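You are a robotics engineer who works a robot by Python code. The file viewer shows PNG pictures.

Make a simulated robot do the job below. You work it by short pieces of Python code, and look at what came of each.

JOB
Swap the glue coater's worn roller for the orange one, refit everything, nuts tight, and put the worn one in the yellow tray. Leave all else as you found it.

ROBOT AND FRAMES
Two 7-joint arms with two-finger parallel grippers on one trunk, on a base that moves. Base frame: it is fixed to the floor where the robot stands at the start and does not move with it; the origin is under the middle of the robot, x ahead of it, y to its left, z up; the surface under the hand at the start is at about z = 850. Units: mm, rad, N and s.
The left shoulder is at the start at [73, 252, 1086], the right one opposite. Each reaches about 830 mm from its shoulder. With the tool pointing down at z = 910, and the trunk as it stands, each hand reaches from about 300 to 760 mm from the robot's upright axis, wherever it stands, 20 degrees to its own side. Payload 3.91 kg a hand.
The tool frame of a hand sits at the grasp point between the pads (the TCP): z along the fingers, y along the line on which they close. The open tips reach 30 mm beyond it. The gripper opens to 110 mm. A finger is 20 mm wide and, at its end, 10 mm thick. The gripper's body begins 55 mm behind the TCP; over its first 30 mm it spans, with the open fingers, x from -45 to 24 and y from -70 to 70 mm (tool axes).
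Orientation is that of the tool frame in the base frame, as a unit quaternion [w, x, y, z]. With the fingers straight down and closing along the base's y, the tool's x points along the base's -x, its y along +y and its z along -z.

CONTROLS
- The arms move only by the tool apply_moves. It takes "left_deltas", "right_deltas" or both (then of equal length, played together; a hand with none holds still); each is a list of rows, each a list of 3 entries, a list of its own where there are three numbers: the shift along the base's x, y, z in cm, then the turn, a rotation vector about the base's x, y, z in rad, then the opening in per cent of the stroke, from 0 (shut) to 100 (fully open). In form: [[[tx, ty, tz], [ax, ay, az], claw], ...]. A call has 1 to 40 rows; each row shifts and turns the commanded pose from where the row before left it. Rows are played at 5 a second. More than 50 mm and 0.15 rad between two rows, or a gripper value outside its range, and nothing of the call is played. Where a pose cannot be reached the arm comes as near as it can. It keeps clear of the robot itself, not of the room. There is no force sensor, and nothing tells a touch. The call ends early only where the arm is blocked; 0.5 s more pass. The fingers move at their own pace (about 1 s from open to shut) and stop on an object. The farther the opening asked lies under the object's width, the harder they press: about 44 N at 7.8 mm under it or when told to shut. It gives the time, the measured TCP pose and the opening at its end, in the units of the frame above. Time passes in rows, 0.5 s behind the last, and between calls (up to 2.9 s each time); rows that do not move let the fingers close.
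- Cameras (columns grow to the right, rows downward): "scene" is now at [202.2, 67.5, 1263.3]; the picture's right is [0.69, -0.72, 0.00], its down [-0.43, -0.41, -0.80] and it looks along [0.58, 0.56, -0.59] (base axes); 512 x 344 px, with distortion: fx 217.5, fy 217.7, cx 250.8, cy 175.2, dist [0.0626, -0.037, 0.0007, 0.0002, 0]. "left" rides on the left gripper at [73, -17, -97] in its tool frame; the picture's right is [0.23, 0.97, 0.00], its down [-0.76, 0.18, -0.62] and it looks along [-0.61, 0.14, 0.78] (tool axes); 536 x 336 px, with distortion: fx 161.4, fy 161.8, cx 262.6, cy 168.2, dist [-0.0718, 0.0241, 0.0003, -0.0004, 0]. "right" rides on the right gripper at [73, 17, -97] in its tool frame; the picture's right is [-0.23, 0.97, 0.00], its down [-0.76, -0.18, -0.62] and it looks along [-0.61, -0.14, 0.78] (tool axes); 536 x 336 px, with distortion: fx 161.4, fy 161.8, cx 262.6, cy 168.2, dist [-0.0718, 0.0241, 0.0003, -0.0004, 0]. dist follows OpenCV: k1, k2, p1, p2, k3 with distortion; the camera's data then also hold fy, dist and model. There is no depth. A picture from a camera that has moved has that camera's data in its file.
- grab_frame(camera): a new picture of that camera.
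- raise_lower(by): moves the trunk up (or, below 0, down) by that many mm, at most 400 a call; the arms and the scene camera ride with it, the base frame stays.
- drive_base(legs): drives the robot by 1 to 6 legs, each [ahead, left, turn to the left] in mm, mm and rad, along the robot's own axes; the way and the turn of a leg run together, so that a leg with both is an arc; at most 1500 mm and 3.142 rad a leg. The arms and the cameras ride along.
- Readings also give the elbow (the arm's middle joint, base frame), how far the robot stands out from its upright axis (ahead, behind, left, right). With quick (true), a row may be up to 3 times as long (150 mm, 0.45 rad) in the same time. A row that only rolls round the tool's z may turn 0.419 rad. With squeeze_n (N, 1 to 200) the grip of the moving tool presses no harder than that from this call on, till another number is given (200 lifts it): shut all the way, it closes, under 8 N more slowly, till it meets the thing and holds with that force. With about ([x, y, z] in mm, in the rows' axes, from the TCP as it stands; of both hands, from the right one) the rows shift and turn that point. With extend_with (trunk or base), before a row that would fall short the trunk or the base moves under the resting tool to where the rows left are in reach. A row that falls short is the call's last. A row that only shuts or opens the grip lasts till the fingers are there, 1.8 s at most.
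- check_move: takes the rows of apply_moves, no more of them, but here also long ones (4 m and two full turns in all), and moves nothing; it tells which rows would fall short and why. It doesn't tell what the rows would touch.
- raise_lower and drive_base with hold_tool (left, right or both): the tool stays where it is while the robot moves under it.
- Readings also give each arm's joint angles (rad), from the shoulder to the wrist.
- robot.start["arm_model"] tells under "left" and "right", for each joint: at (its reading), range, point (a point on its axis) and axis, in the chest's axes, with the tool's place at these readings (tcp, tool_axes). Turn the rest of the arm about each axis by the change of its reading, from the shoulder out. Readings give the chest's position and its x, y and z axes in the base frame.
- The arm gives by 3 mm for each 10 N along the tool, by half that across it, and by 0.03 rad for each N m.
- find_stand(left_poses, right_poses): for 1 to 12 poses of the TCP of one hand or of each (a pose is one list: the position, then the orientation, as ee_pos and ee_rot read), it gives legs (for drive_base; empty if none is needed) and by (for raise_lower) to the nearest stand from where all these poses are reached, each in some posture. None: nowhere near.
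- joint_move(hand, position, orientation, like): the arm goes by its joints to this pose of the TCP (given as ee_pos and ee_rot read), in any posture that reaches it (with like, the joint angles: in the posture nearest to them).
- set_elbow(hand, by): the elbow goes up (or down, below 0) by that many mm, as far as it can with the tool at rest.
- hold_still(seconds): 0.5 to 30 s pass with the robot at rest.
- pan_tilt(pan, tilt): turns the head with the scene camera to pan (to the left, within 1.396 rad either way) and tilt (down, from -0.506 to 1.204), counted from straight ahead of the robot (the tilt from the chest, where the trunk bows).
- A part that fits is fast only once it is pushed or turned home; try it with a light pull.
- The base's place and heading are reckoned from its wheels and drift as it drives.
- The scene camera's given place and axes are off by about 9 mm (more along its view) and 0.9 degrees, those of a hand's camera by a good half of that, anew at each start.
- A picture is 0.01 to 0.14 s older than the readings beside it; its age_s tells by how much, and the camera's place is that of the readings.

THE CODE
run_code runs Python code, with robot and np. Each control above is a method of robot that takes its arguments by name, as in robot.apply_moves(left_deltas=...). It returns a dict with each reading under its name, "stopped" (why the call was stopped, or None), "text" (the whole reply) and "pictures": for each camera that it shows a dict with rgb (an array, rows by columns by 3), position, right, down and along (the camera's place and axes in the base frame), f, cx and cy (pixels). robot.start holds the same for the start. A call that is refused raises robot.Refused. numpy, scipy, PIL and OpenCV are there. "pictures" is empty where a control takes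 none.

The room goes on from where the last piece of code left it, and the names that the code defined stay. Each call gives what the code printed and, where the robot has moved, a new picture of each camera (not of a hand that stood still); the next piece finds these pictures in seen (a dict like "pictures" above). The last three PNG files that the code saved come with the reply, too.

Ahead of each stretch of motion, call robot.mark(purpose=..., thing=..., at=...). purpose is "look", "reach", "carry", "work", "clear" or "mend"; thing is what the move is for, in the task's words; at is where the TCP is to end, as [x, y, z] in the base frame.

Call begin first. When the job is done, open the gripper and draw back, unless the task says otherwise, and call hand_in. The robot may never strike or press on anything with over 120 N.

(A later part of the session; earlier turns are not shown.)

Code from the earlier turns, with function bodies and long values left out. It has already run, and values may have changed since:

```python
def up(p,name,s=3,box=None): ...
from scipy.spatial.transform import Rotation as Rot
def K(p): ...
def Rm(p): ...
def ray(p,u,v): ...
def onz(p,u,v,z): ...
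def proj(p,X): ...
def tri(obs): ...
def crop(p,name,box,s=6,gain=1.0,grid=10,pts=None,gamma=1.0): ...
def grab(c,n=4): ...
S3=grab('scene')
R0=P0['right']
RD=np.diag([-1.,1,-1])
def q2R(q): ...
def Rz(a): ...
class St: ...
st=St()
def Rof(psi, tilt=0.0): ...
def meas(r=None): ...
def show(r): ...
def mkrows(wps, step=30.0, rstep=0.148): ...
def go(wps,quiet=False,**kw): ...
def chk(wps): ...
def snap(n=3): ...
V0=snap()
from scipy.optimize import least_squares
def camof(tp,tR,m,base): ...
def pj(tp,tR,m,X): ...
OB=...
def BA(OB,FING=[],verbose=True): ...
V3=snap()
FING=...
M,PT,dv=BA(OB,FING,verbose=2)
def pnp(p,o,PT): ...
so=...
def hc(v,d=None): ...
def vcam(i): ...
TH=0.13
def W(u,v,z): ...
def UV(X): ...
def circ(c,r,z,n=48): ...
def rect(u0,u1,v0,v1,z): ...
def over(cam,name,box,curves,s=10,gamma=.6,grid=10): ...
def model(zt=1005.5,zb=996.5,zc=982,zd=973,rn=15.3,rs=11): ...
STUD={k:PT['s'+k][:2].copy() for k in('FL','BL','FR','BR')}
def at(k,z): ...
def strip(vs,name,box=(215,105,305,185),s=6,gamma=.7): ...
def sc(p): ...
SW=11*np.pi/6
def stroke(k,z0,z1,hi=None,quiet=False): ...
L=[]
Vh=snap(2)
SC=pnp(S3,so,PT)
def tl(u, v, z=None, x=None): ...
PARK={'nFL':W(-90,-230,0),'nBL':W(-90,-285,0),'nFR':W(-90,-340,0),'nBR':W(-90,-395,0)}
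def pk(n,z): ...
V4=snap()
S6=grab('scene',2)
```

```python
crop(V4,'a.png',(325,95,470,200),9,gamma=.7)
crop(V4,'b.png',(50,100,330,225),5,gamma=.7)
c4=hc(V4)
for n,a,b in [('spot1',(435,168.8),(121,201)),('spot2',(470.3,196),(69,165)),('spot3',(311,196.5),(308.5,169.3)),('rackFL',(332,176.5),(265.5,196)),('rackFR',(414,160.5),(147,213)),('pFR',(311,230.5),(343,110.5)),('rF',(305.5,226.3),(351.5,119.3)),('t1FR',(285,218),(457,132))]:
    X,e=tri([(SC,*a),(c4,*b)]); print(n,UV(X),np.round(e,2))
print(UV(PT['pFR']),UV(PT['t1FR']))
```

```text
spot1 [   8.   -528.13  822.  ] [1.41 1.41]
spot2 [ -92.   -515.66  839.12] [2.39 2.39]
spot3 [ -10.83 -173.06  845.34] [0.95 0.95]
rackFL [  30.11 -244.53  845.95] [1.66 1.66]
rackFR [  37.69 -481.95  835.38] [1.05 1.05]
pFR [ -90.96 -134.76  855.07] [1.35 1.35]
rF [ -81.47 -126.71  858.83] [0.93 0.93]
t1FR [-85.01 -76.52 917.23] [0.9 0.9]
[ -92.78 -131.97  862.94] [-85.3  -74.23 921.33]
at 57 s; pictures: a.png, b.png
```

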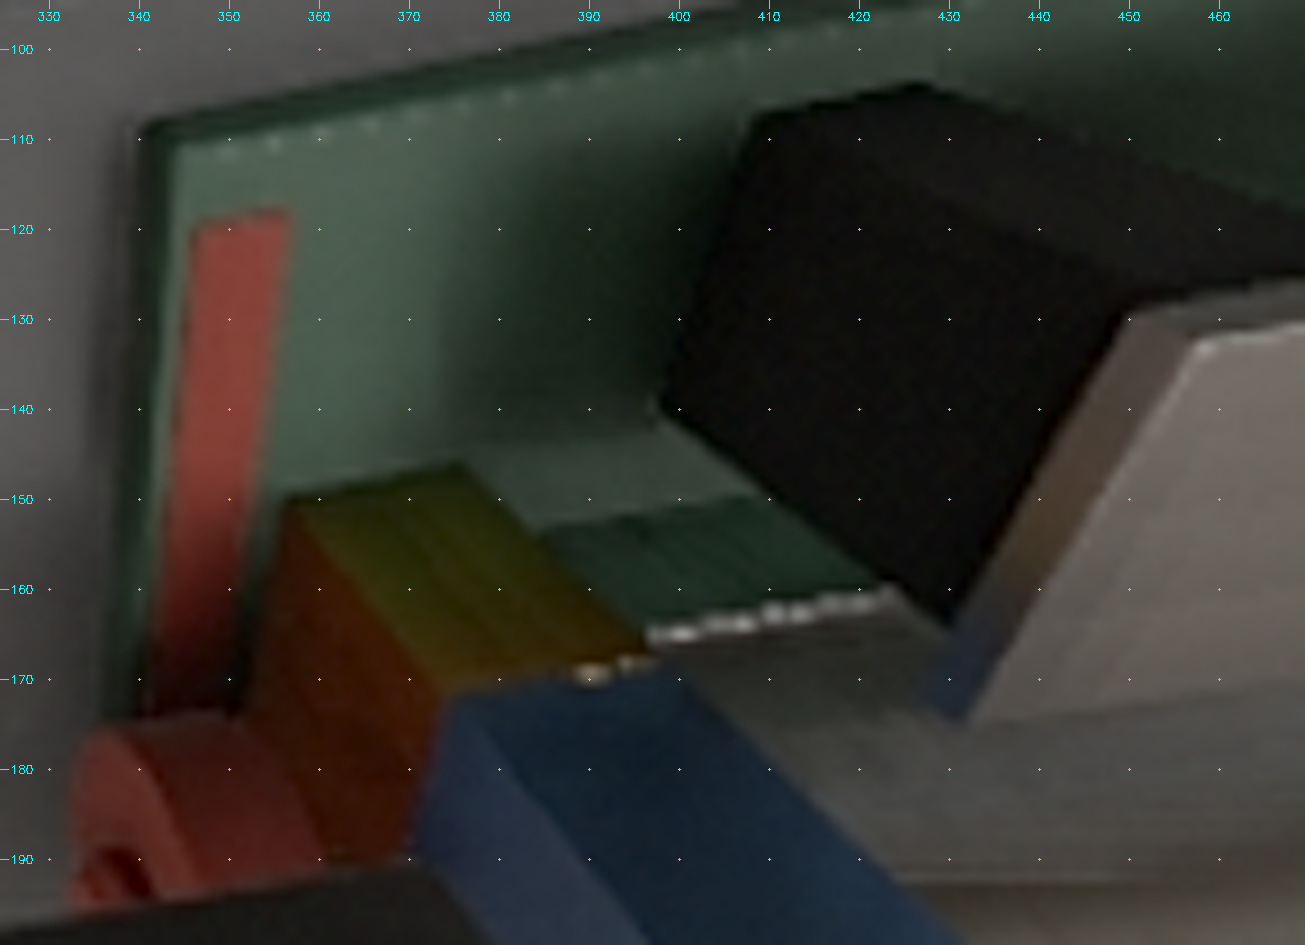

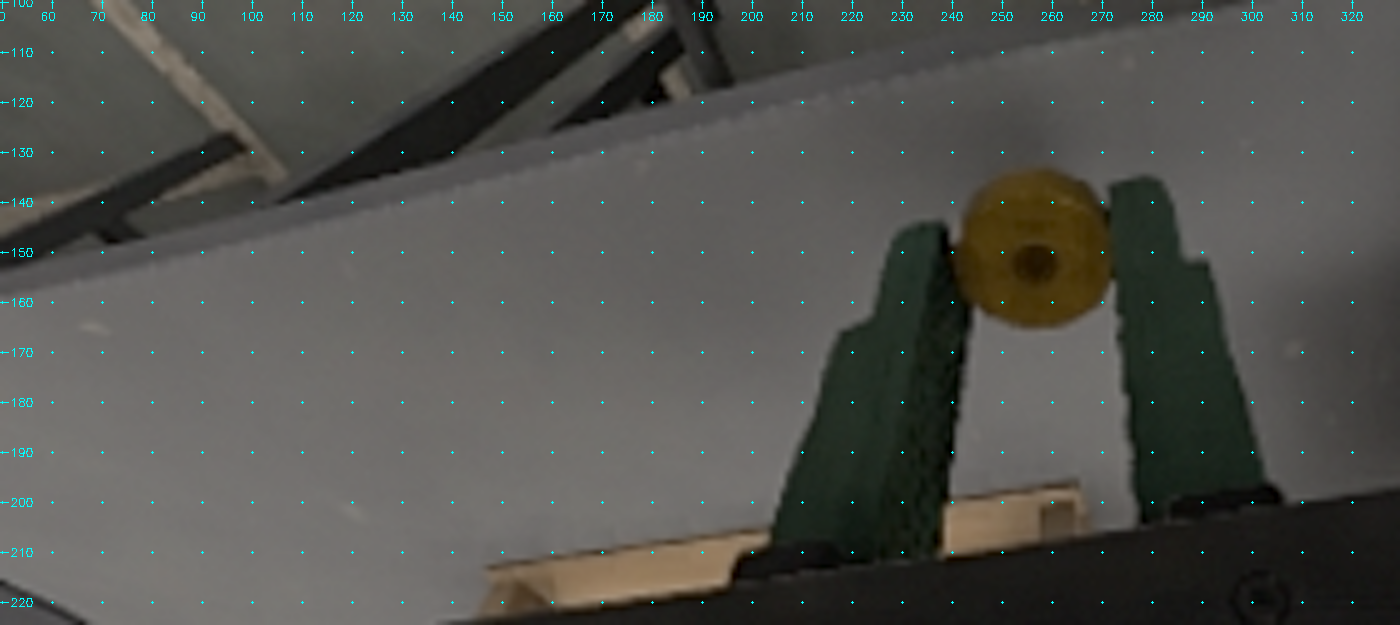

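```python
def BA2(OB,SOB,FING=[],verbose=1,flat=()):
    allo=OB+SOB
    names=sorted({k for v,o in allo for k in o if sum(k in o2 for _,o2 in allo)>1})
    X0=[tri([(v,*o[k]) for v,o in allo if k in o])[0] for k in names]; nv=len(OB); ns=len(SOB)
    def unpack(x): return x[:6],x[6:6+6*nv].reshape(nv,6),x[6+6*nv:6+6*(nv+ns)].reshape(ns,6),x[6+6*(nv+ns):].reshape(-1,3)
    def mk(p,x):
        c=dict(p); R=Rot.from_rotvec(x[3:]).as_matrix()@Rm(p); c['position']=p['position']+x[:3]; c['right'],c['down'],c['along']=R.T; return c
    def res(x,det=False):
        m,d,ds,X=unpack(x); out=[m[:3]/3.5,m[3:]/0.007]; D=[]
        for i,(v,o) in enumerate(OB):
            sp=(np.array([8,8,1.5]),np.array([.003,.003,.012])) if v is R0 else (np.array([.9,.9,.9]),np.array([.002,.002,.002]))
            out+= [d[i,:3]/sp[0],d[i,3:]/sp[1]]
            ks=[k for k in o if k in names]
            e=pj(v['tp']+d[i,:3],Rot.from_rotvec(d[i,3:]).as_matrix()@v['tR'],m,X[[names.index(k) for k in ks]])-np.array([o[k] for k in ks])
            out.append(e.ravel()/0.4); D.append(dict(zip(ks,np.round(e,1).tolist())))
        for i,(v,o) in enumerate(SOB):
            out+=[ds[i,:3]/9,ds[i,3:]/.016]; ks=[k for k in o if k in names]
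            e=proj(mk(v,ds[i]),X[[names.index(k) for k in ks]])-np.array([o[k] for k in ks])
            out.append(e.ravel()/0.4); D.append(dict(zip(ks,np.round(e,1).tolist())))
        for Xt,uv,sg in FING: 
            e=(pj(np.zeros(3),np.eye(3),m,np.array(Xt,float))[0]-uv); out.append(e/sg); D.append(np.round(e,1).tolist())
        for grp in flat:
            zs=[X[names.index(k),2] for k in names if k in grp]; out.append((np.array(zs)-np.mean(zs))/0.4)
        return D if det else np.concatenate(out)
    s=least_squares(res,np.r_[np.zeros(6+6*(nv+ns)),np.ravel(X0)],loss='soft_l1',x_scale='jac')
    m,d,ds,X=unpack(s.x); Cv=np.linalg.inv(s.jac.T@s.jac); sd=np.sqrt(np.diag(Cv))
    if verbose:
        print('cost',s.cost,'mount',m[:3],m[3:]*1000,'sd',sd[:3],sd[3:6]*1000)
        for i in range(nv): print(' view',i,d[i,:3],d[i,3:]*1000)
        print(' scene',ds[:,:3],ds[:,3:]*1000)
        for j,k in enumerate(names): print(k,X[j],UV(X[j]),sd[6+6*(nv+ns)+3*j:][:3])
        if verbose>1: 
            for e in res(s.x,True): print(e)
    return m,dict(zip(names,X)),d,[mk(v,ds[i]) for i,(v,o) in enumerate(SOB)]
OB[1][1]['tc']=(351,28.3)
OB.append((V4,dict(pFR=(343.7,110.7),rF=(351.4,118.4),t1FR=(457.3,132),t1BR=(432.5,174.7),sp1=(119.5,201.7),sp2=(68.3,165),sp3=(308,169),rkL=(265.5,196),rkR=(147,213))))
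so.update(sp1=(435,168.8),sp2=(470.3,196),sp3=(311,196.5),tc=(86.7,301.7),rkL=(332,176.5),rkR=(414,160.5))
FLAT=[('sFL','sFR','sBL','sBR'),('pFL','pFR','pBL','pBR','rF','rB'),('t1FL','t1FR','t1BL','t1BR','t2FL','t2BL'),('sp1','sp2','sp3','tc','rkL','rkR')]
M,PT,dv,(SC,)=BA2(OB,[(S3,so)],FING,2,FLAT)
```

```text
cost 35.52887027528264 mount [2.62 5.31 1.1 ] [-1.75 -7.19 -1.27] sd [0.62 0.55 0.87] [1.81 2.31 3.37]
 view 0 [-1.09  3.13  0.89] [-0.83 -1.09  2.16]
 view 1 [-0.1   0.05  1.46] [0.23 0.31 0.35]
 view 2 [-0.35 -0.   -0.62] [-0.28 -0.41  1.48]
 view 3 [ 0.33  0.32 -1.42] [ 1.04 -0.42 -4.38]
 view 4 [ 0.02 -0.33 -0.64] [0.58 1.09 0.43]
 view 5 [ 0.07 -0.06  1.39] [-0.48  0.15 -0.11]
 scene [[ 4.19 -1.84 -0.57]] [[  3.89  -3.62 -17.63]]
pBL [583.95 509.84 859.73] [ 94.33 132.67 859.73] [0.93 0.94 1.64]
pBR [617.57 245.37 859.64] [  93.37 -133.92  859.64] [1.08 1.19 1.63]
pFL [398.5  486.36 859.69] [-92.6  133.43 859.69] [0.81 0.8  1.63]
pFR [432.3  220.3  859.34] [ -93.58 -134.77  859.34] [0.82 0.9  1.64]
rB [607.77 251.76 859.73] [  84.48 -126.32  859.73] [1.05 1.15 1.62]
rF [440.75 229.48 860.28] [ -84.01 -126.76  860.28] [0.8  0.81 1.59]
rkL [566.98 127.68 847.52] [  27.96 -244.07  847.52] [2.01 1.36 2.09]
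rkR [594.08 -94.82 847.46] [  25.98 -468.2   847.46] [2.61 2.72 2.09]
sBL [ 523.94  472.69 1006.77] [  30.    103.61 1006.77] [0.64 0.62 1.25]
sBR [ 551.26  265.31 1006.35] [  30.21 -105.56 1006.35] [0.8  0.95 1.25]
sFL [ 465.31  464.94 1006.66] [ -29.13  103.53 1006.66] [0.57 0.58 1.24]
sFR [ 491.82  258.04 1006.37] [ -29.67 -105.06 1006.37] [0.77 0.88 1.25]
sp1 [ 560.02 -126.98  847.43] [ -11.96 -495.67  847.43] [2.47 3.02 2.09]
sp2 [ 476.46 -147.53  847.39] [ -97.48 -505.22  847.39] [2.06 3.18 2.09]
sp3 [516.82 192.3  847.44] [ -13.41 -173.49  847.44] [1.41 0.94 2.03]
t1BL [454.56 434.6  919.13] [-43.72  74.83 919.13] [0.62 0.6  1.47]
t1BR [474.18 286.05 919.08] [-43.53 -75.   919.08] [0.71 0.79 1.45]
t1FL [411.65 428.82 918.9 ] [-87.03  74.67 918.9 ] [0.68 0.64 1.47]
t1FR [431.91 279.46 918.76] [-86.3  -76.06 918.76] [0.69 0.81 1.43]
t2BL [584.02 450.95 918.92] [ 86.76  74.27 918.92] [0.8  0.81 1.49]
t2FL [541.76 445.73 918.94] [ 44.18  74.57 918.94] [0.71 0.7  1.48]
tc [365.27 606.77 847.39] [-109.94  257.13  847.39] [1.29 1.57 2.08]
{'sFR': [0.2, -0.2], 'sBR': [0.1, 0.4], 'pFR': [0.0, -0.0], 'pBR': [0.1, 0.6], 't1FR': [0.4, -0.2], 't1BR': [-0.8, 0.1], 'rF': [-0.3, 0.1], 'rB': [0.0, -0.4], 't1BL': [-0.1, -0.0]}
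{'sFL': [-0.0, -0.1], 'sBL': [-0.1, -0.1], 'sFR': [-0.1, 0.3], 'pFL': [0.3, 0.6], 'pFR': [-0.6, 0.5], 't1FL': [0.0, 0.1], 't1BL': [0.1, 0.1], 't1FR': [-0.3, -0.3], 't1BR': [0.3, -0.2], 'rF': [0.3, -0.1], 'tc': [0.1, -0.4]}
{'sFL': [-0.2, -0.2], 'sBL': [-0.2, -0.1], 'pFL': [0.0, 0.5], 'pBL': [-0.1, -0.0], 't1FR': [0.7, 0.2], 't2BL': [0.1, 0.1], 'rF': [0.1, -0.7]}
{'sFL': [0.0, -0.1], 'sBL': [-0.1, -0.1], 'sBR': [-0.1, 0.1], 'sFR': [0.0, -0.0], 'pBL': [0.0, -0.0], 'pBR': [0.0, 0.1], 't2BL': [0.4, -0.1], 't1BL': [0.0, 0.0], 't1BR': [-0.2, -0.1], 't1FR': [0.0, 0.4], 'rF': [-0.0, -0.5], 'rB': [0.1, -0.1], 'pFR': [-0.3, 0.1], 't2FL': [0.0, 0.0]}
{'sFL': [-0.1, -0.1], 'sBL': [-0.2, -0.3], 'pFL': [0.1, 0.1], 't1FL': [0.2, -0.1], 't1BL': [-0.2, 0.1], 't2FL': [-0.0, 0.0], 't2BL': [0.5, 0.4]}
{'pFR': [0.3, 0.0], 'rF': [-0.0, -0.1], 't1FR': [-0.1, 0.0], 't1BR': [0.1, 0.1], 'sp1': [0.3, 0.2], 'sp2': [-0.2, 0.1], 'sp3': [-0.0, -0.0], 'rkL': [-0.3, 0.1], 'rkR': [0.0, -0.2]}
{'sFL': [0.0, -0.1], 'sBL': [-0.2, 0.3], 'sFR': [0.1, -0.1], 'sBR': [0.1, -0.3], 'pFL': [-0.1, 0.3], 'pFR': [0.6, -0.3], 't1FL': [-0.1, -0.1], 't1FR': [-0.4, -0.5], 't1BL': [0.0, 0.6], 't1BR': [0.2, 0.1], 'rF': [0.2, 0.2], 'sp1': [0.4, 0.2], 'sp2': [-0.4, 0.1], 'sp3': [-0.0, -0.0], 'tc': [0.1, -0.4], 'rkL': [-0.9, 0.2], 'rkR': [-0.0, -0.2]}
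[0.6, -0.5]
[0.7, -0.5]
[-1.1, 0.6]
[0.6, 0.0]
[-0.3, 0.5]
[0.1, 0.5]
[0.2, -0.1]
at 57 s; pictures: none, as the robot has not moved
```

```python
C=np.mean([PT[k] for k in('sFL','sFR','sBL','sBR')],0)
d=PT['sFL']+PT['sBL']-PT['sFR']-PT['sBR']; TH=float(np.arctan2(-d[0],d[1])); print(C,TH)
EU=np.array([np.cos(TH),np.sin(TH),0]); EV=np.array([-np.sin(TH),np.cos(TH),0])
STUD.update({k:PT['s'+k][:2].copy() for k in('BL','FR','BR')}); STUD['FL']=np.array([465.3,464.8])
PARK={}
for i,k in enumerate(('FL','BL','FR','BR')):
    PARK['n'+k]=W(-65,-380+50*i,0); PARK['s'+k]=W(-15,-380+50*i,0)
PARK['nFL'],PARK['nBL'],PARK['nFR'],PARK['nBR']=[W(-65,-230-50*i,0) for i in range(4)]
robot.mark(purpose='carry',thing='front left nut',at=list(pk('nFL',880)))
r=go([dict(p=pk('nFL',892),psi=TH,n=3),dict(p=pk('nFL',883),n=2)]); Va=snap(2)
r=go([dict(p=pk('nFL',879),n=2)]); Vb=snap(2)
strip([V4,Va,Vb],'a.png',(215,105,305,185),6)
```

```text
[ 508.08  365.24 1006.54] 0.1292155621350914
t 57.9 p [472.3 128.6 885.3] dp [-0.96 -0.19  2.3 ] drot [0.0, -0.002, 0.005] psi 0.13 open 28.8 q [2.164, 1.14, -1.646, 2.236, -1.574, 1.534, -2.035] 
t 58.4 p [472.4 128.6 885.2] dp [-0.86 -0.19  6.2 ] drot [0.0, -0.002, 0.005] psi 0.13 open 28.8 q [2.162, 1.138, -1.646, 2.234, -1.574, 1.536, -2.035]
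at 58 s; pictures: scene, right, a.png
```

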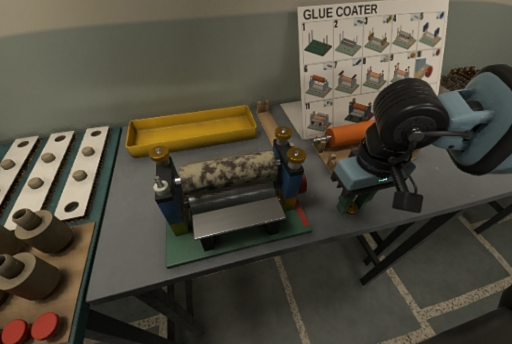

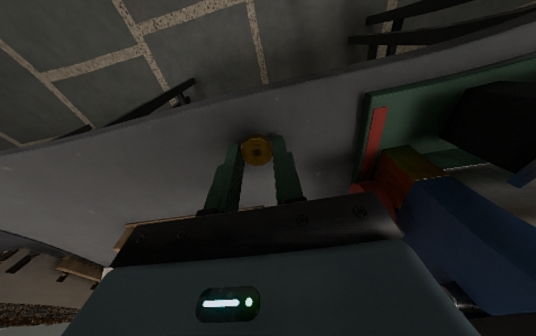

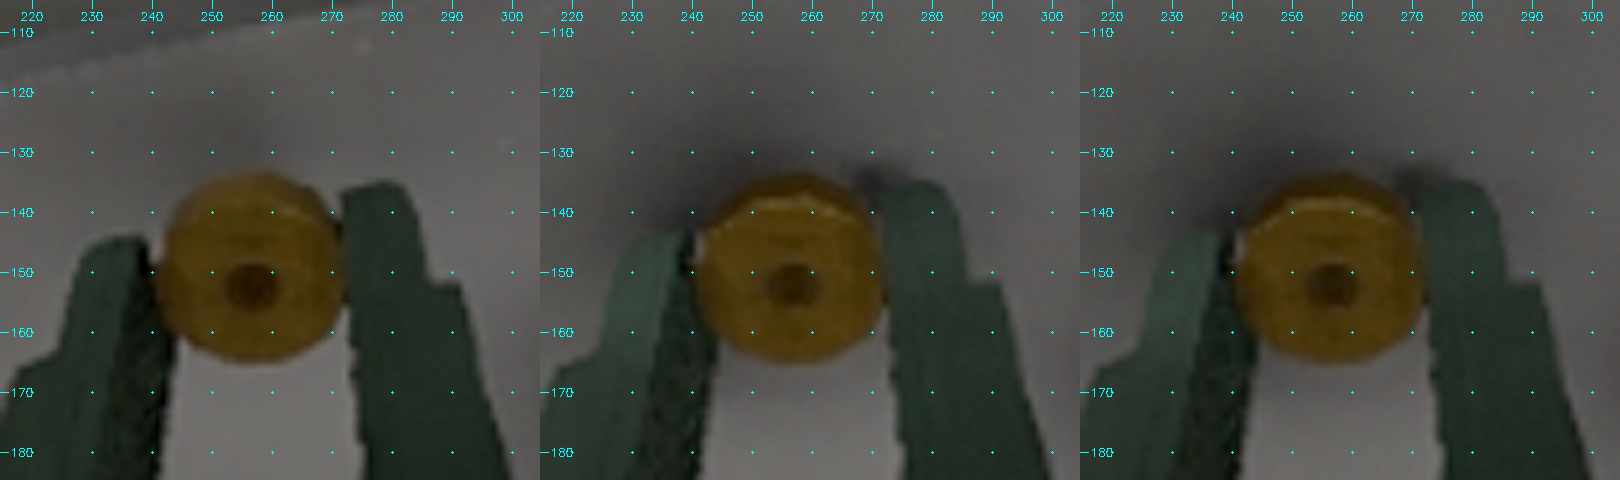

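```python
REC={'nFL':dict(z=885.3,px=(256.6,152))}
robot.mark(purpose='clear',thing='front left nut',at=list(pk('nFL',960)))
r=go([dict(p=pk('nFL',885),n=1),dict(g=38,n=1),dict(p=pk('nFL',905),n=1)]); Vp=snap(2)
robot.mark(purpose='reach',thing='back left nut',at=list(at('BL',1027.5)))
def to_nut(k,psi=-4.4):
    u,v,_=UV(at(k,0)); p0=UV(st.p)
    return go([dict(p=W(p0[0],p0[1],980),n=2),dict(p=W(p0[0]+8,p0[1]+15,1055),psi=st.psi-0.8,n=2),dict(p=at(k,1072),psi=psi+0.8,rstep=0.41,step=45),dict(p=at(k,1052),psi=psi,n=2)])
r=to_nut('BL'); V5=snap()
def pred(v,X): return pj(v['tp'],v['tR'],M,X)
crop(V5,'a.png',(190,85,320,195),8,gamma=.7,pts=pred(V5,[at('BL',1008),at('FL',1008)]))
crop(Vp,'b.png',(190,85,320,195),6,gamma=.7)
print(pred(V5,[at('BL',1008),at('FL',1008)]))
```

```text
t 59.8 p [474.2 127.7 907.1] dp [ 0.94 -1.09  2.1 ] drot [0.0, 0.0, -0.001] psi 0.13 open 41.6 q [2.194, 1.141, -1.609, 2.231, -1.524, 1.58, -2.037] 
Traceback (most recent call last):
  File "code26", line 9, in <module>
    r=to_nut('BL'); V5=snap()
  File "code26", line 8, in to_nut
    return go([dict(p=W(p0[0],p0[1],980),n=2),dict(p=W(p0[0]+8,p0[1]+15,1055),psi=st.psi-0.8,n=2),dict(p=at(k,1072),psi=psi+0.8,rstep=0.41,step=45),dict(p=at(k,1052),psi=psi,n=2)])
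  File "code9", line 29, in go
    r=robot.apply_moves(right_deltas=rows,**kw)
Refused: row 3 steps farther than a row can; nothing moved
at 60 s; pictures: scene, right
```

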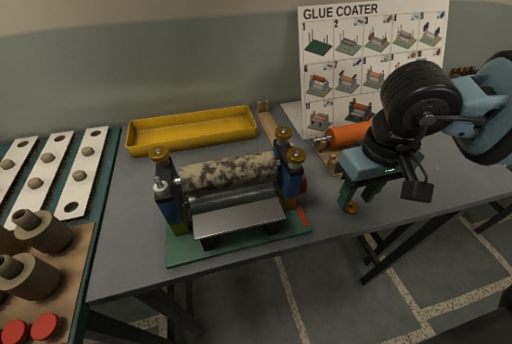

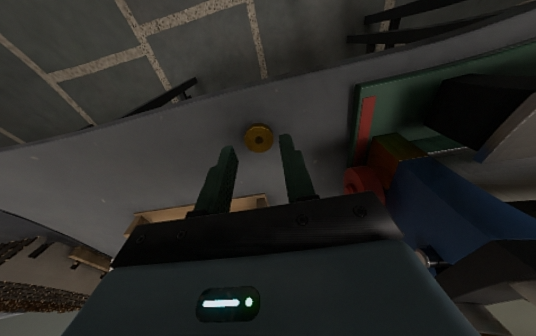

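```python
from scipy.interpolate import PchipInterpolator
def flow(pts,psi=None,g=None,tilt=None,step=32.,hold=0,nmin=1,frac=None):
    """smooth path through pts; turn spread over rows after the first `hold` mm of the way"""
    P=np.array([st.p]+[np.array(p,float) for p in pts]); s=np.r_[0,np.cumsum(np.linalg.norm(np.diff(P,axis=0),axis=1))]
    f=PchipInterpolator(s,P); psi=st.psi if psi is None else psi; g=st.g if g is None else g; tilt=st.tilt if tilt is None else tilt
    n0=int(np.ceil(hold/step)); n1=max(nmin,int(np.ceil((s[-1]-hold)/step)),int(np.ceil(np.hypot(psi-st.psi,tilt-st.tilt)/0.147)))
    w=[dict(p=f(hold*i/n0),n=1) for i in range(1,n0+1)]
    w+=[dict(p=f(hold+(s[-1]-hold)*i/n1),psi=st.psi+(psi-st.psi)*i/n1,tilt=st.tilt+(tilt-st.tilt)*i/n1,g=st.g+(g-st.g)*i/n1,n=1) for i in range(1,n1+1)]
    return w
def to_nut(k,psi=-4.4):
    u,v,_=UV(at(k,0)); p0=UV(st.p)
    return go(flow([W(p0[0],p0[1],990),W(p0[0]+10,p0[1]+25,1060),W(u-5,v-35,1078),at(k,1052)],psi=psi,hold=85))
r=to_nut('BL'); V5=snap()
def pred(v,X): return pj(v['tp'],v['tR'],M,X)
crop(V5,'a.png',(190,85,320,195),8,gamma=.7,pts=pred(V5,[at('BL',1008),at('FL',1008)]))
print(pred(V5,[at('BL',1008),at('FL',1008)]))
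```

```text
t 66.9 p [ 522.1  475.2 1053.5] dp [-1.84  2.51  1.5 ] drot [-0.002, 0.001, -0.001] psi -4.40 open 41.6 q [2.707, -0.026, -1.929, 1.257, -0.887, 1.456, 2.534] 
[[255.63 138.09]
 [316.   135.49]]
at 67 s; pictures: scene, right, a.png
```

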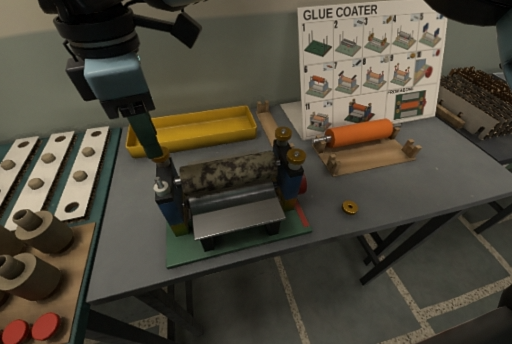

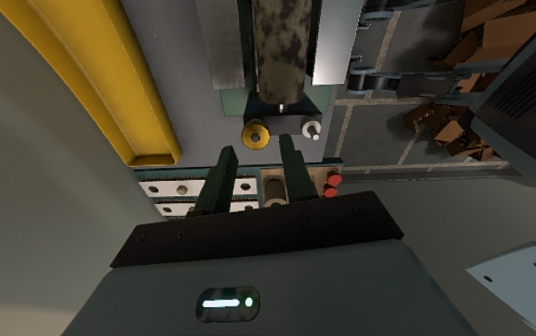

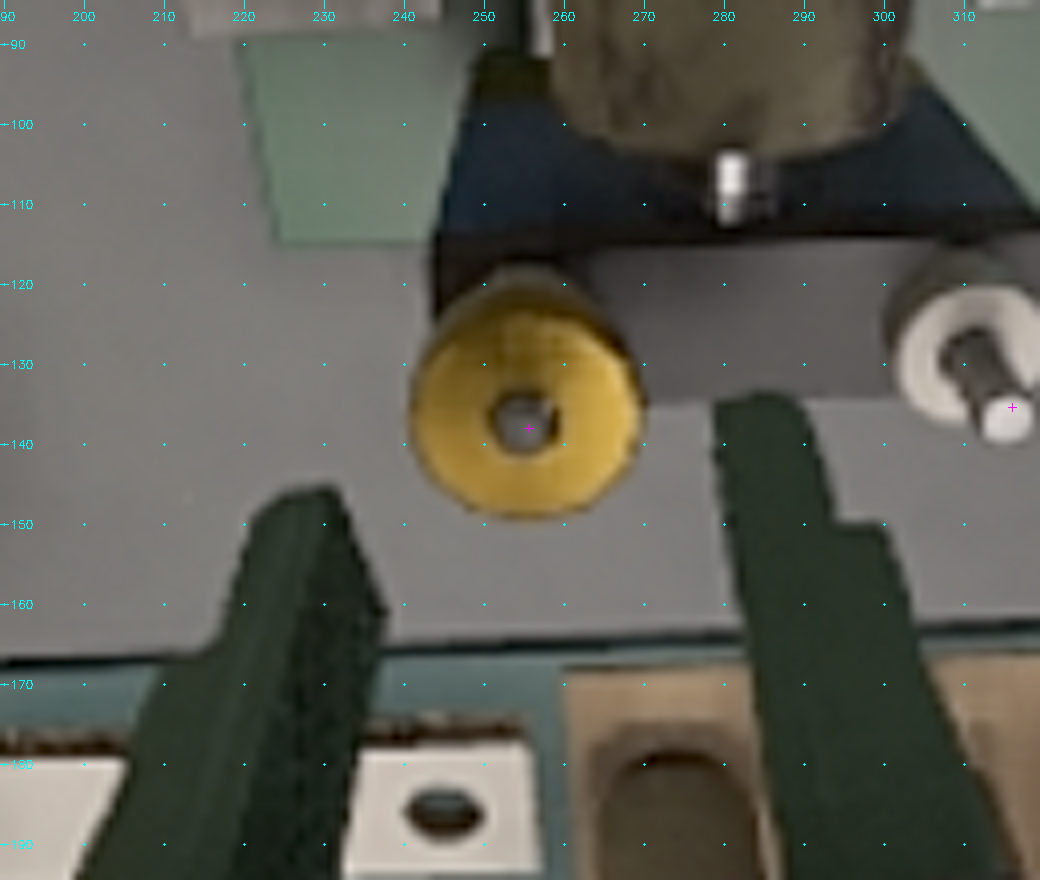

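```python
def off(v,u,vv,z):
    X=onz(hc(v),u,vv,z); return (X-v['tp'])[:2]
o=off(V5,254.8,137.8,1007.7); print(o, STUD['BL']-V5['tp'][:2])
CMD={'FL':STUD['FL'].copy()}
CMD['BL']=st.p[:2]+0.5*(o+STUD['BL']-V5['tp'][:2])
def at(k,z): return np.r_[CMD.get(k,STUD[k]),z]
r=go([dict(p=at('BL',1027),g=36,n=3)]); Va=snap(2)
print('meas-stud',Va['tp'][:2]-STUD['BL'])
strip([Va],'a.png',(230,120,290,175),9)
```

```text
[ 2.67 -2.6 ] [ 1.84 -2.51]
t 68.1 p [ 525.6  470.2 1028.1] dp [-0.59  0.07  1.1 ] drot [-0.002, 0.001, -0.001] psi -4.40 open 39.5 q [2.674, -0.012, -1.951, 1.297, -0.916, 1.405, 2.543] 
meas-stud [ 1.66 -2.49]
at 68 s; pictures: scene, right, a.png
```

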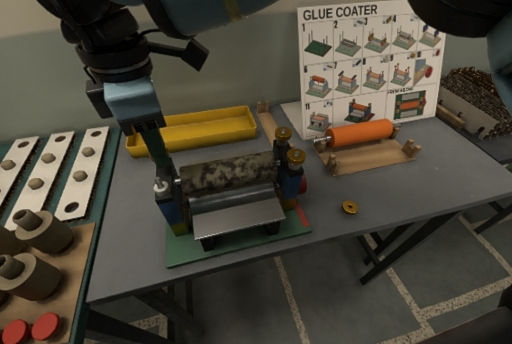

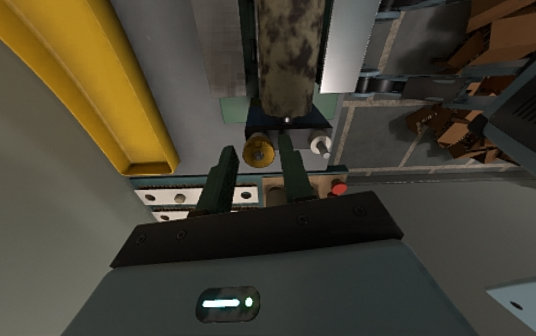

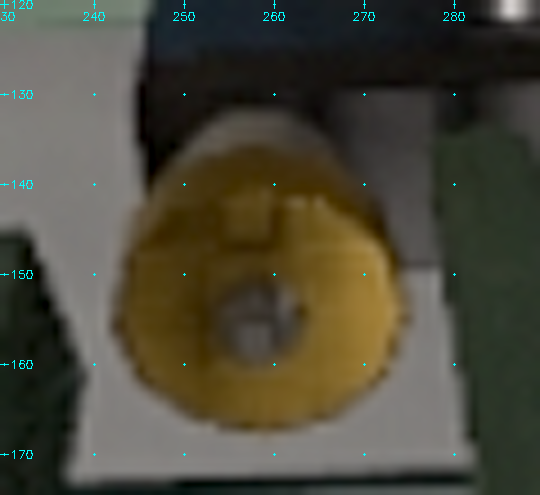

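```python
o=off(Va,258.3,155.6,1007.7); print(o)
CMD['BL']=0.5*(STUD['BL']+Va['tp'][:2]+o); print(CMD['BL'],STUD['BL'])
DZ=1.0*SW/2/np.pi
robot.mark(purpose='work',thing='back left nut',at=list(at('BL',1033)))
def first(k,z=1027.):
    return go([dict(p=at(k,z),n=1),dict(n=1),dict(g=15,n=1),dict(psi=st.psi+0.6,n=4),dict(psi=st.psi+SW,p=at(k,z+DZ),rstep=0.415)])
r=first('BL'); z=1027+DZ; L=[snap(2)]
for i in range(2):
    r=stroke('BL',z,z+DZ); z+=DZ; L.append(snap(2))
r=stroke('BL',z,z+DZ+2.5); z+=DZ; L.append(snap(2))
strip(L,'a.png',(235,120,285,175),8)
```

```text
[-1.42  0.81]
[524.06 471.85] [523.94 472.69]
t 73.2 p [ 524.8  472.5 1029.2] dp [0.74 0.65 1.28] drot [0.003, -0.0, -0.031] psi 1.36 open 26.8 q [2.248, 0.017, -1.325, 1.302, -1.503, 1.841, -3.014] 
t 80.6 p [ 525.3  471.1 1029. ] dp [ 1.24 -0.75  0.17] drot [0.003, -0.003, -0.034] psi 1.36 open 26.9 q [2.276, 0.024, -1.367, 1.306, -1.466, 1.81, -3.012] 
t 88.2 p [ 525.3  474.2 1032.6] dp [1.24 2.35 2.85] drot [0.007, -0.002, -0.037] psi 1.36 open 26.8 q [2.248, 0.009, -1.299, 1.293, -1.518, 1.861, -3.011] 
t 96.1 p [ 524.1  470.1 1035.3] dp [ 0.04 -1.75  2.13] drot [0.008, -0.001, -0.033] psi 1.36 open 28.4 q [2.203, 0.007, -1.257, 1.302, -1.562, 1.892, -3.014]
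at 96 s; pictures: scene, right, a.png
```

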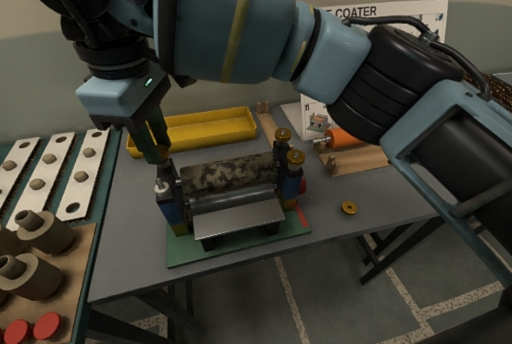

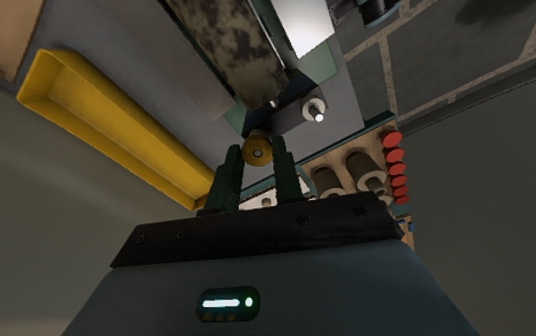

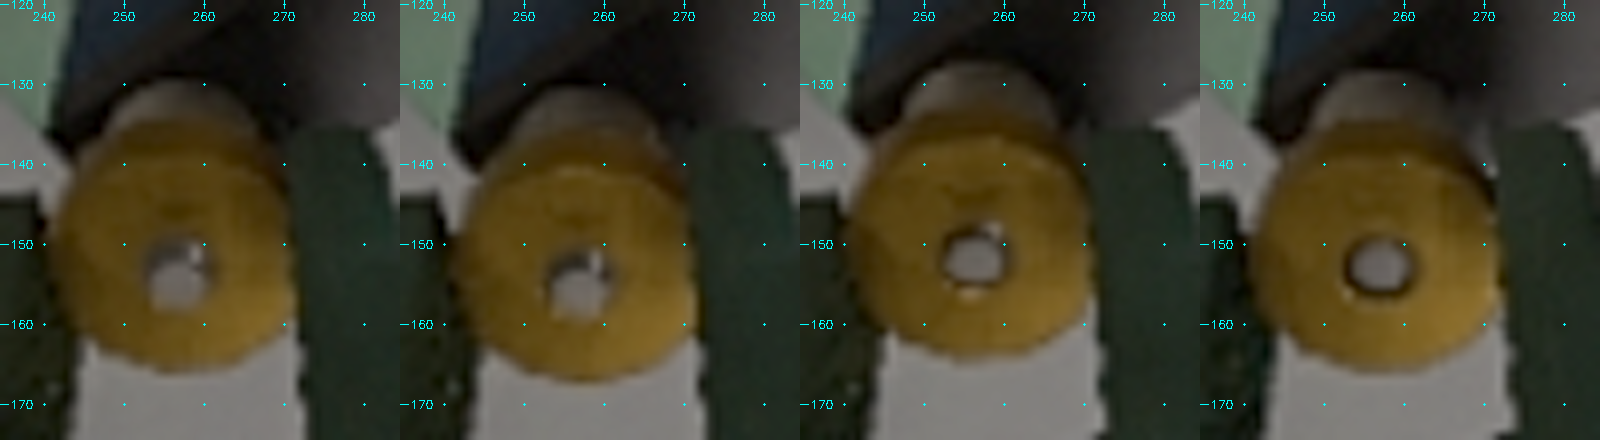

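```python
r=go([dict(p=st.p+[0,0,3.5],n=2)]); Vh=snap(2); print(r['text'])
strip([L[-1],Vh],'a.png',(235,120,285,175),8)
```

```text
t 97.0 p [ 524.3  471.7 1038.8] dp [ 0.24 -0.15  2.13] drot [0.006, -0.008, -0.035] psi 1.36 open 28.4 q [2.21, 0.0, -1.244, 1.297, -1.566, 1.906, -3.011] 
time_s: 97.0
left_ee_pos: [312.8, 827.7, 1145.8]
left_ee_rot: [0.0, -0.074, 0.997, 0.0]
left_opening: 109.8
left_joint angles: [0.742, 2.121, 0.22, 1.927, 2.239, -1.745, 0.426]
left_elbow: [17.4, 884.8, 1264.8]
right_ee_pos: [524.3, 471.7, 1038.8]
right_ee_rot: [0.005, -0.615, 0.789, 0.0]
right_opening: 28.4
right_joint angles: [2.21, 0.0, -1.244, 1.297, -1.566, 1.906, -3.011]
right_elbow: [458.8, 190.4, 1127.0]
right joints allow a turn about the tool's z of: [5.934, 0.0]
trunk travel left (down, up): [-346.0, 168.0]
robot x, y, heading: [27.7, 351.7, 0.146]
stands out: [568.0, 307.0, 611.0, 314.0]
chest position: [85.0, 357.8, 1093.5]
chest axes: [[0.8489, 0.1234, -0.514], [-0.1438, 0.9896, 0.0001], [0.5087, 0.0738, 0.8578]]
head pan, tilt: [-0.25, 0.852]
at 97 s; pictures: scene, right, a.png
```

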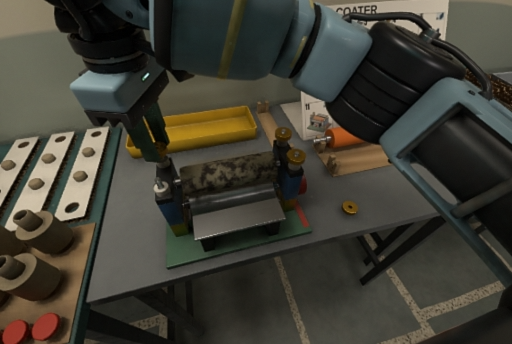

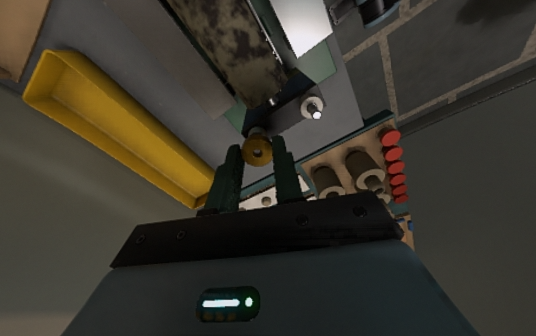

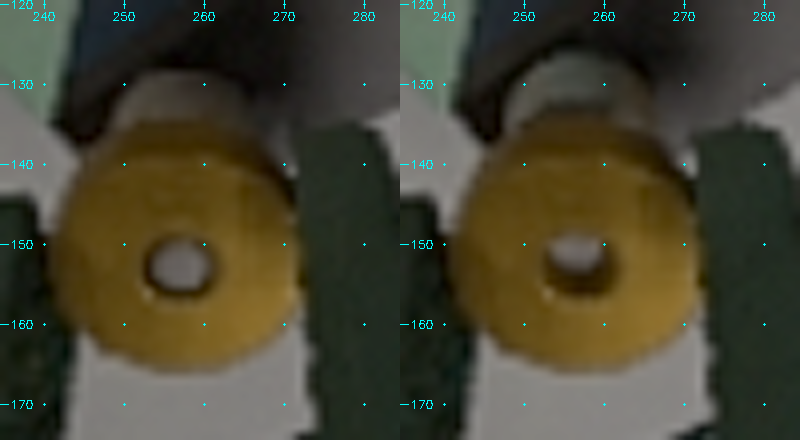

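```python
st.p[2]+=1.4
def to_park(n,ztouch,psi=None):
    psi=TH if psi is None else psi
    a=UV(st.p); b=UV(pk(n,0))
    pts=[W(a[0],a[1],1066)]
    if a[1]>0: pts+=[W(a[0]*.6+b[0]*.4,-60,1080)]
    pts+=[W(b[0]+3,-200,1062),W(b[0],b[1],985),pk(n,ztouch+14)]
    return go(flow(pts,psi=psi,hold=max(1,1060-st.p[2]),step=34)+[dict(p=pk(n,ztouch+5),n=1),dict(p=pk(n,ztouch),n=2)])
robot.mark(purpose='carry',thing='back left nut',at=list(pk('nBL',884)))
r=to_park('nBL',883.5); Va=snap(2)
strip([Va],'a.png',(215,105,305,185),6)
```

```text
t 97.7 p [ 522.3  471.8 1054.8] dp [ 42.6 392.6 171.3] drot [0.002, -0.004, 1.198] psi 0.13 open 28.4 q [2.168, -0.035, -1.126, 1.278, -1.648, 2.007, -3.014]
at 98 s; pictures: scene, right, a.png
```

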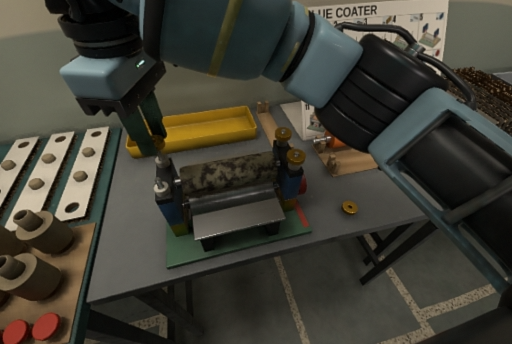

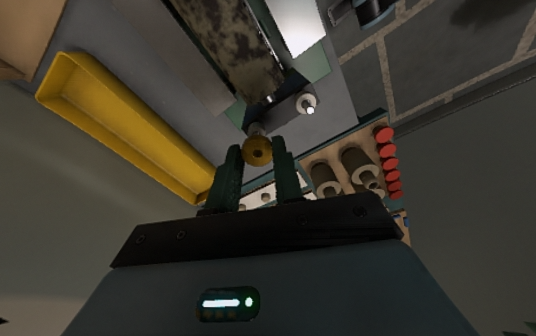

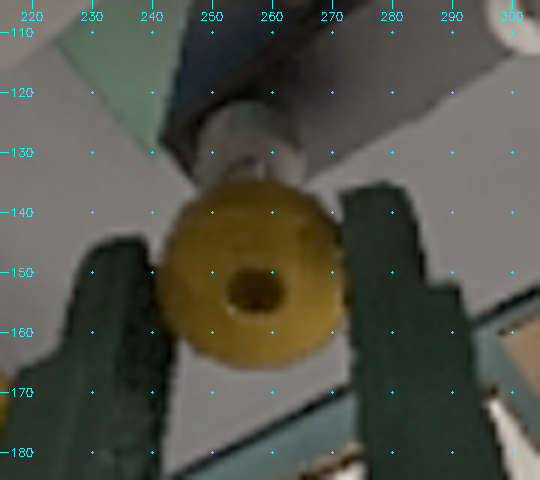

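```python
print(r['text']); print([k for k in r.keys()])
print(robot.check_move(right_deltas=[[[0,0,0],[0,0,0],15]])['text'])
print(robot.check_move(right_deltas=[[[0,0,0.8],[0,0,-0.14],15],[[0,-1,1],[0,0,-0.14],15],[[0,-3,0],[0,0,-0.14],15]])['text'])
```

```text
time_s: 97.7
left_ee_pos: [312.9, 827.8, 1145.3]
left_ee_rot: [0.0, -0.073, 0.997, 0.0]
left_opening: 109.8
left_joint angles: [0.74, 2.119, 0.22, 1.929, 2.239, -1.745, 0.426]
left_elbow: [18.5, 887.9, 1264.9]
right_ee_pos: [522.3, 471.8, 1054.8]
right_ee_rot: [0.002, -0.616, 0.788, 0.001]
right_opening: 28.4
right_joint angles: [2.168, -0.035, -1.126, 1.278, -1.648, 2.007, -3.014]
right_elbow: [457.7, 192.9, 1116.3]
right hand out of reach, approached as far as the arm can: row 1 (row 1: joint 6, 7 at its end (1 is at the shoulder); short by 9.0 mm and 0.0 rad)
right joints allow a turn about the tool's z of: [5.934, 0.0]
trunk travel left (down, up): [-346.0, 168.0]
robot x, y, heading: [27.7, 351.6, 0.146]
stands out: [566.0, 307.0, 612.0, 315.0]
chest position: [84.8, 357.9, 1094.1]
chest axes: [[0.8491, 0.1233, -0.5136], [-0.1437, 0.9896, 0.0], [0.5083, 0.0738, 0.858]]
head pan, tilt: [-0.25, 0.852]
['stopped', 'text', 'time_s', 'left_ee_pos', 'left_ee_rot', 'left_opening', 'left_joint angles', 'left_elbow', 'right_ee_pos', 'right_ee_rot', 'right_opening', 'right_joint angles', 'right_elbow', 'right hand out of reach, approached as far as the arm can', "right joints allow a turn about the tool's z of", 'trunk travel left (down, up)', 'robot x, y, heading', 'stands out', 'chest position', 'chest axes', 'head pan, tilt', 'pictures']
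every row is in reach
every row is in reach
at 98 s; pictures: scene
```

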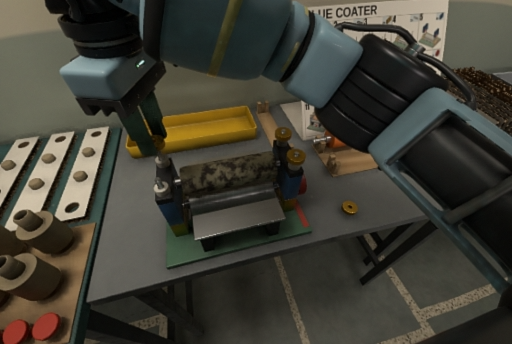

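```python
def resync(r=None):
    p,R=meas(r); st.p=p.copy(); st.R=R.copy(); M_=R@RD; a=np.arctan2(M_[1,0],M_[0,0]); return a
st.psi=float(resync(r)); print(st.psi)
_go=go
def go(wps,quiet=False,**kw):
    old=(st.psi,)
    r=_go(wps,quiet=quiet,**kw)
    bad=[k for k in r if 'reach' in k or 'block' in k]
    if bad or r['stopped']:
        print('!!',[(k,r[k]) for k in bad],r['stopped']); raise RuntimeError('move fell short')
    return r
r=go(flow([W(28,90,1068),W(0,-60,1080),W(-62,-200,1062),pk('nBL',985),pk('nBL',900)],psi=TH,step=34)+[dict(p=pk('nBL',890),n=2)])
Va=snap(2)
```

```text
1.3269988304815614
t 101.7 p [478.8  77.2 889.1] dp [-0.9 -2.  -0.9] drot [0.0, -0.002, -0.003] psi 0.13 open 28.4 q [2.072, 1.279, -1.538, 2.206, -1.585, 1.576, -2.197]
at 102 s; pictures: scene, right
```

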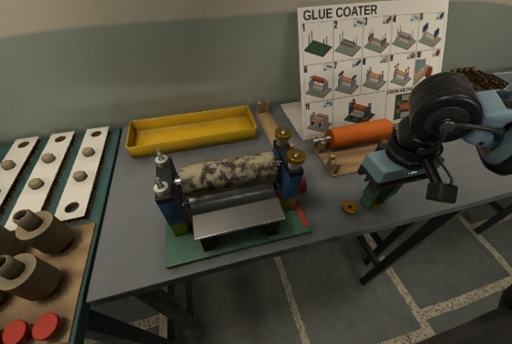

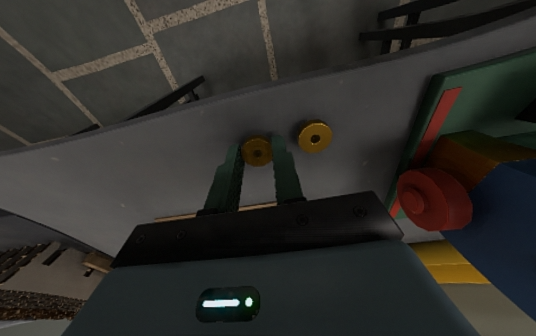

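```python
r=go([dict(p=pk('nBL',884),n=2),dict(n=1)]); REC['nBL']=dict(z=r['right_ee_pos'][2],p=r['right_ee_pos'])
robot.mark(purpose='clear',thing='back left nut',at=list(pk('nBL',960)))
r=go([dict(g=38,n=1)])
robot.mark(purpose='reach',thing='front right nut',at=list(at('FR',1027.5)))
def to_nut(k,psi=-4.4):
    u,v,_=UV(at(k,0)); p0=UV(st.p)
    return go(flow([W(p0[0],p0[1],985),W(p0[0]+10,p0[1]+25,1055),W(u-5,v-35,1072),at(k,1054)],psi=psi,hold=95,g=36)+[dict(p=at(k,1048),n=2)])
r=to_nut('FR',-4.45); V6=snap()
crop(V6,'a.png',(190,85,330,195),8,gamma=.7,pts=pred(V6,[at('FR',1007.5),at('BR',1007.5)]))
print(pred(V6,[at('FR',1007.5),at('BR',1007.5)]))
```

```text
t 102.4 p [480.3  77.2 887.2] dp [ 0.6 -2.   3.2] drot [0.0, 0.0, -0.003] psi 0.13 open 28.3 q [2.063, 1.278, -1.539, 2.201, -1.592, 1.569, -2.203] 
t 103.0 p [479.9  77.3 883.5] dp [ 0.2 -1.9 -0.5] drot [-0.004, -0.0, -0.009] psi 0.13 open 41.5 q [2.058, 1.278, -1.543, 2.203, -1.597, 1.562, -2.192] 
t 110.7 p [ 491.   257.4 1047.5] dp [-0.82 -0.64 -0.5 ] drot [-0.006, 0.002, -0.007] psi -4.45 open 40.5 q [2.693, 0.668, -1.798, 1.936, -1.1, 1.557, 2.669] 
[[256.33 144.01]
 [196.71 149.37]]
at 111 s; pictures: scene, right, a.png
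```

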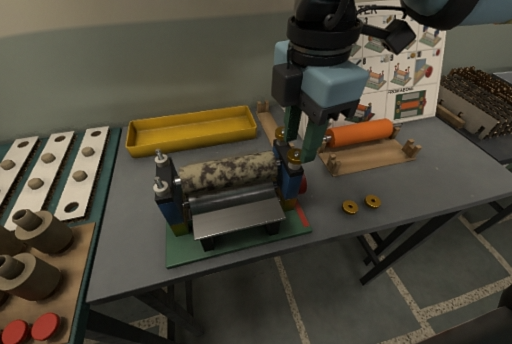

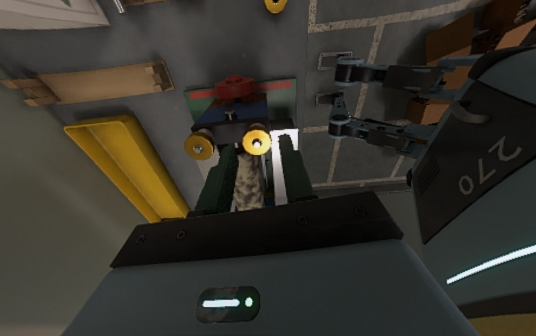

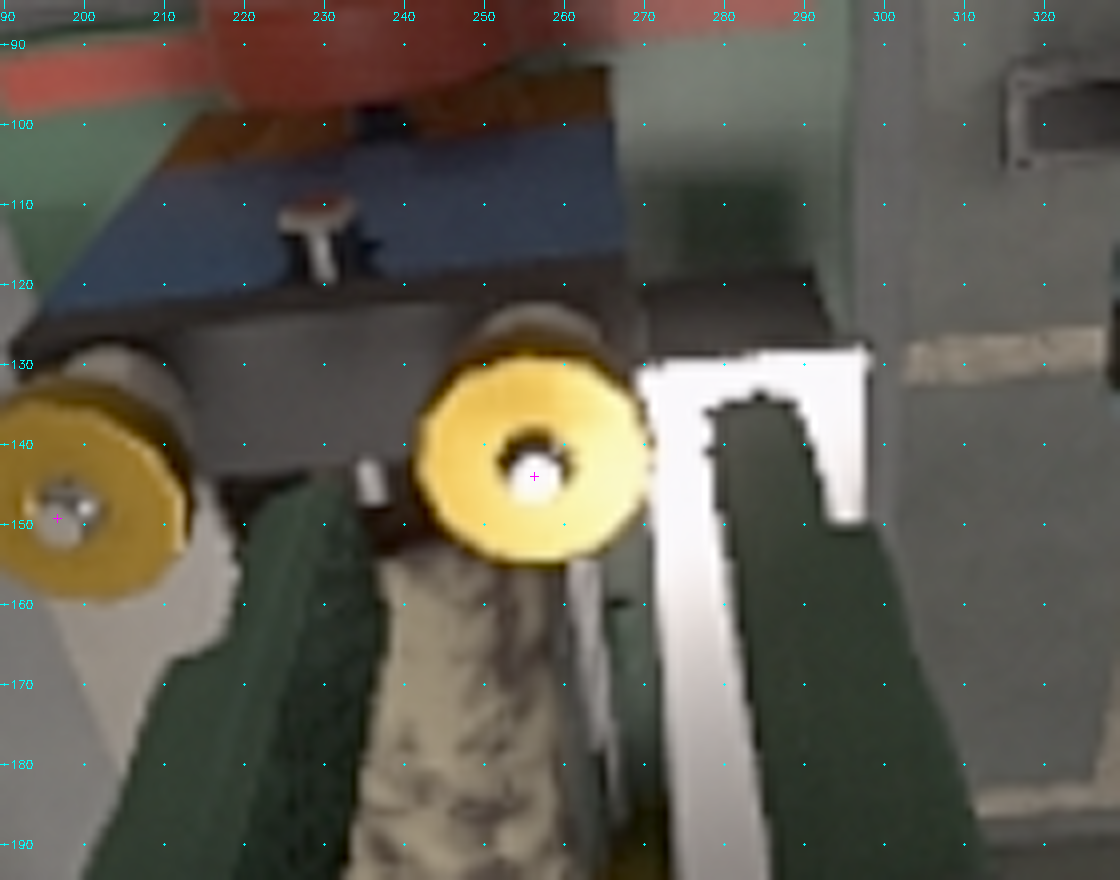

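```python
CMD['FR']=STUD['FR']+np.array([0.3,0.6])
def unscrew(k,psi0,z=1027.3):
    go([dict(p=at(k,z+7),psi=psi0,n=2),dict(p=at(k,z),n=2),dict(n=1)]); L=[snap(2)]
    robot.mark(purpose='work',thing=NAME[k]+' nut',at=list(at(k,1034)))
    go([dict(g=15,n=1),dict(psi=st.psi+0.6,n=4),dict(psi=st.psi+SW,p=at(k,z+DZ),rstep=0.415)]); z+=DZ; L.append(snap(2))
    for i in range(2):
        stroke(k,z,z+DZ); z+=DZ
    L.append(snap(2))
    stroke(k,z,z+DZ+3); L.append(snap(2))
    strip(L,'a.png',(235,120,285,175),8); return L
NAME=dict(FL='front left',BL='back left',FR='front right',BR='back right')
L=unscrew('FR',-4.6)
```

```text
t 112.0 p [ 491.3  258.1 1027.4] dp [-0.82 -0.54  0.1 ] drot [-0.006, 0.003, -0.006] psi -4.60 open 40.5 q [2.676, 0.668, -1.834, 1.96, -1.127, 1.51, 2.831] 
t 116.3 p [ 493.9  258.3 1028.5] dp [ 1.78 -0.34  0.28] drot [-0.003, 0.001, -0.006] psi 1.16 open 28.9 q [2.288, 0.677, -1.354, 1.96, -1.314, 1.819, -2.822] 
t 123.8 p [ 490.9  258.4 1029.5] dp [-1.22 -0.24  0.37] drot [0.001, -0.002, -0.005] psi 1.16 open 26.9 q [2.239, 0.675, -1.318, 1.963, -1.34, 1.836, -2.819] 
t 131.2 p [ 491.3  258.4 1031.9] dp [-0.82 -0.24  1.85] drot [-0.003, 0.001, -0.006] psi 1.16 open 28.7 q [2.267, 0.674, -1.34, 1.957, -1.323, 1.829, -2.822] 
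t 138.6 p [ 492.9  257.4 1036.7] dp [ 0.78 -1.24  2.73] drot [-0.003, 0.001, -0.002] psi 1.16 open 28.6 q [2.26, 0.674, -1.342, 1.955, -1.325, 1.826, -2.826]
at 139 s; pictures: scene, right, a.png
```

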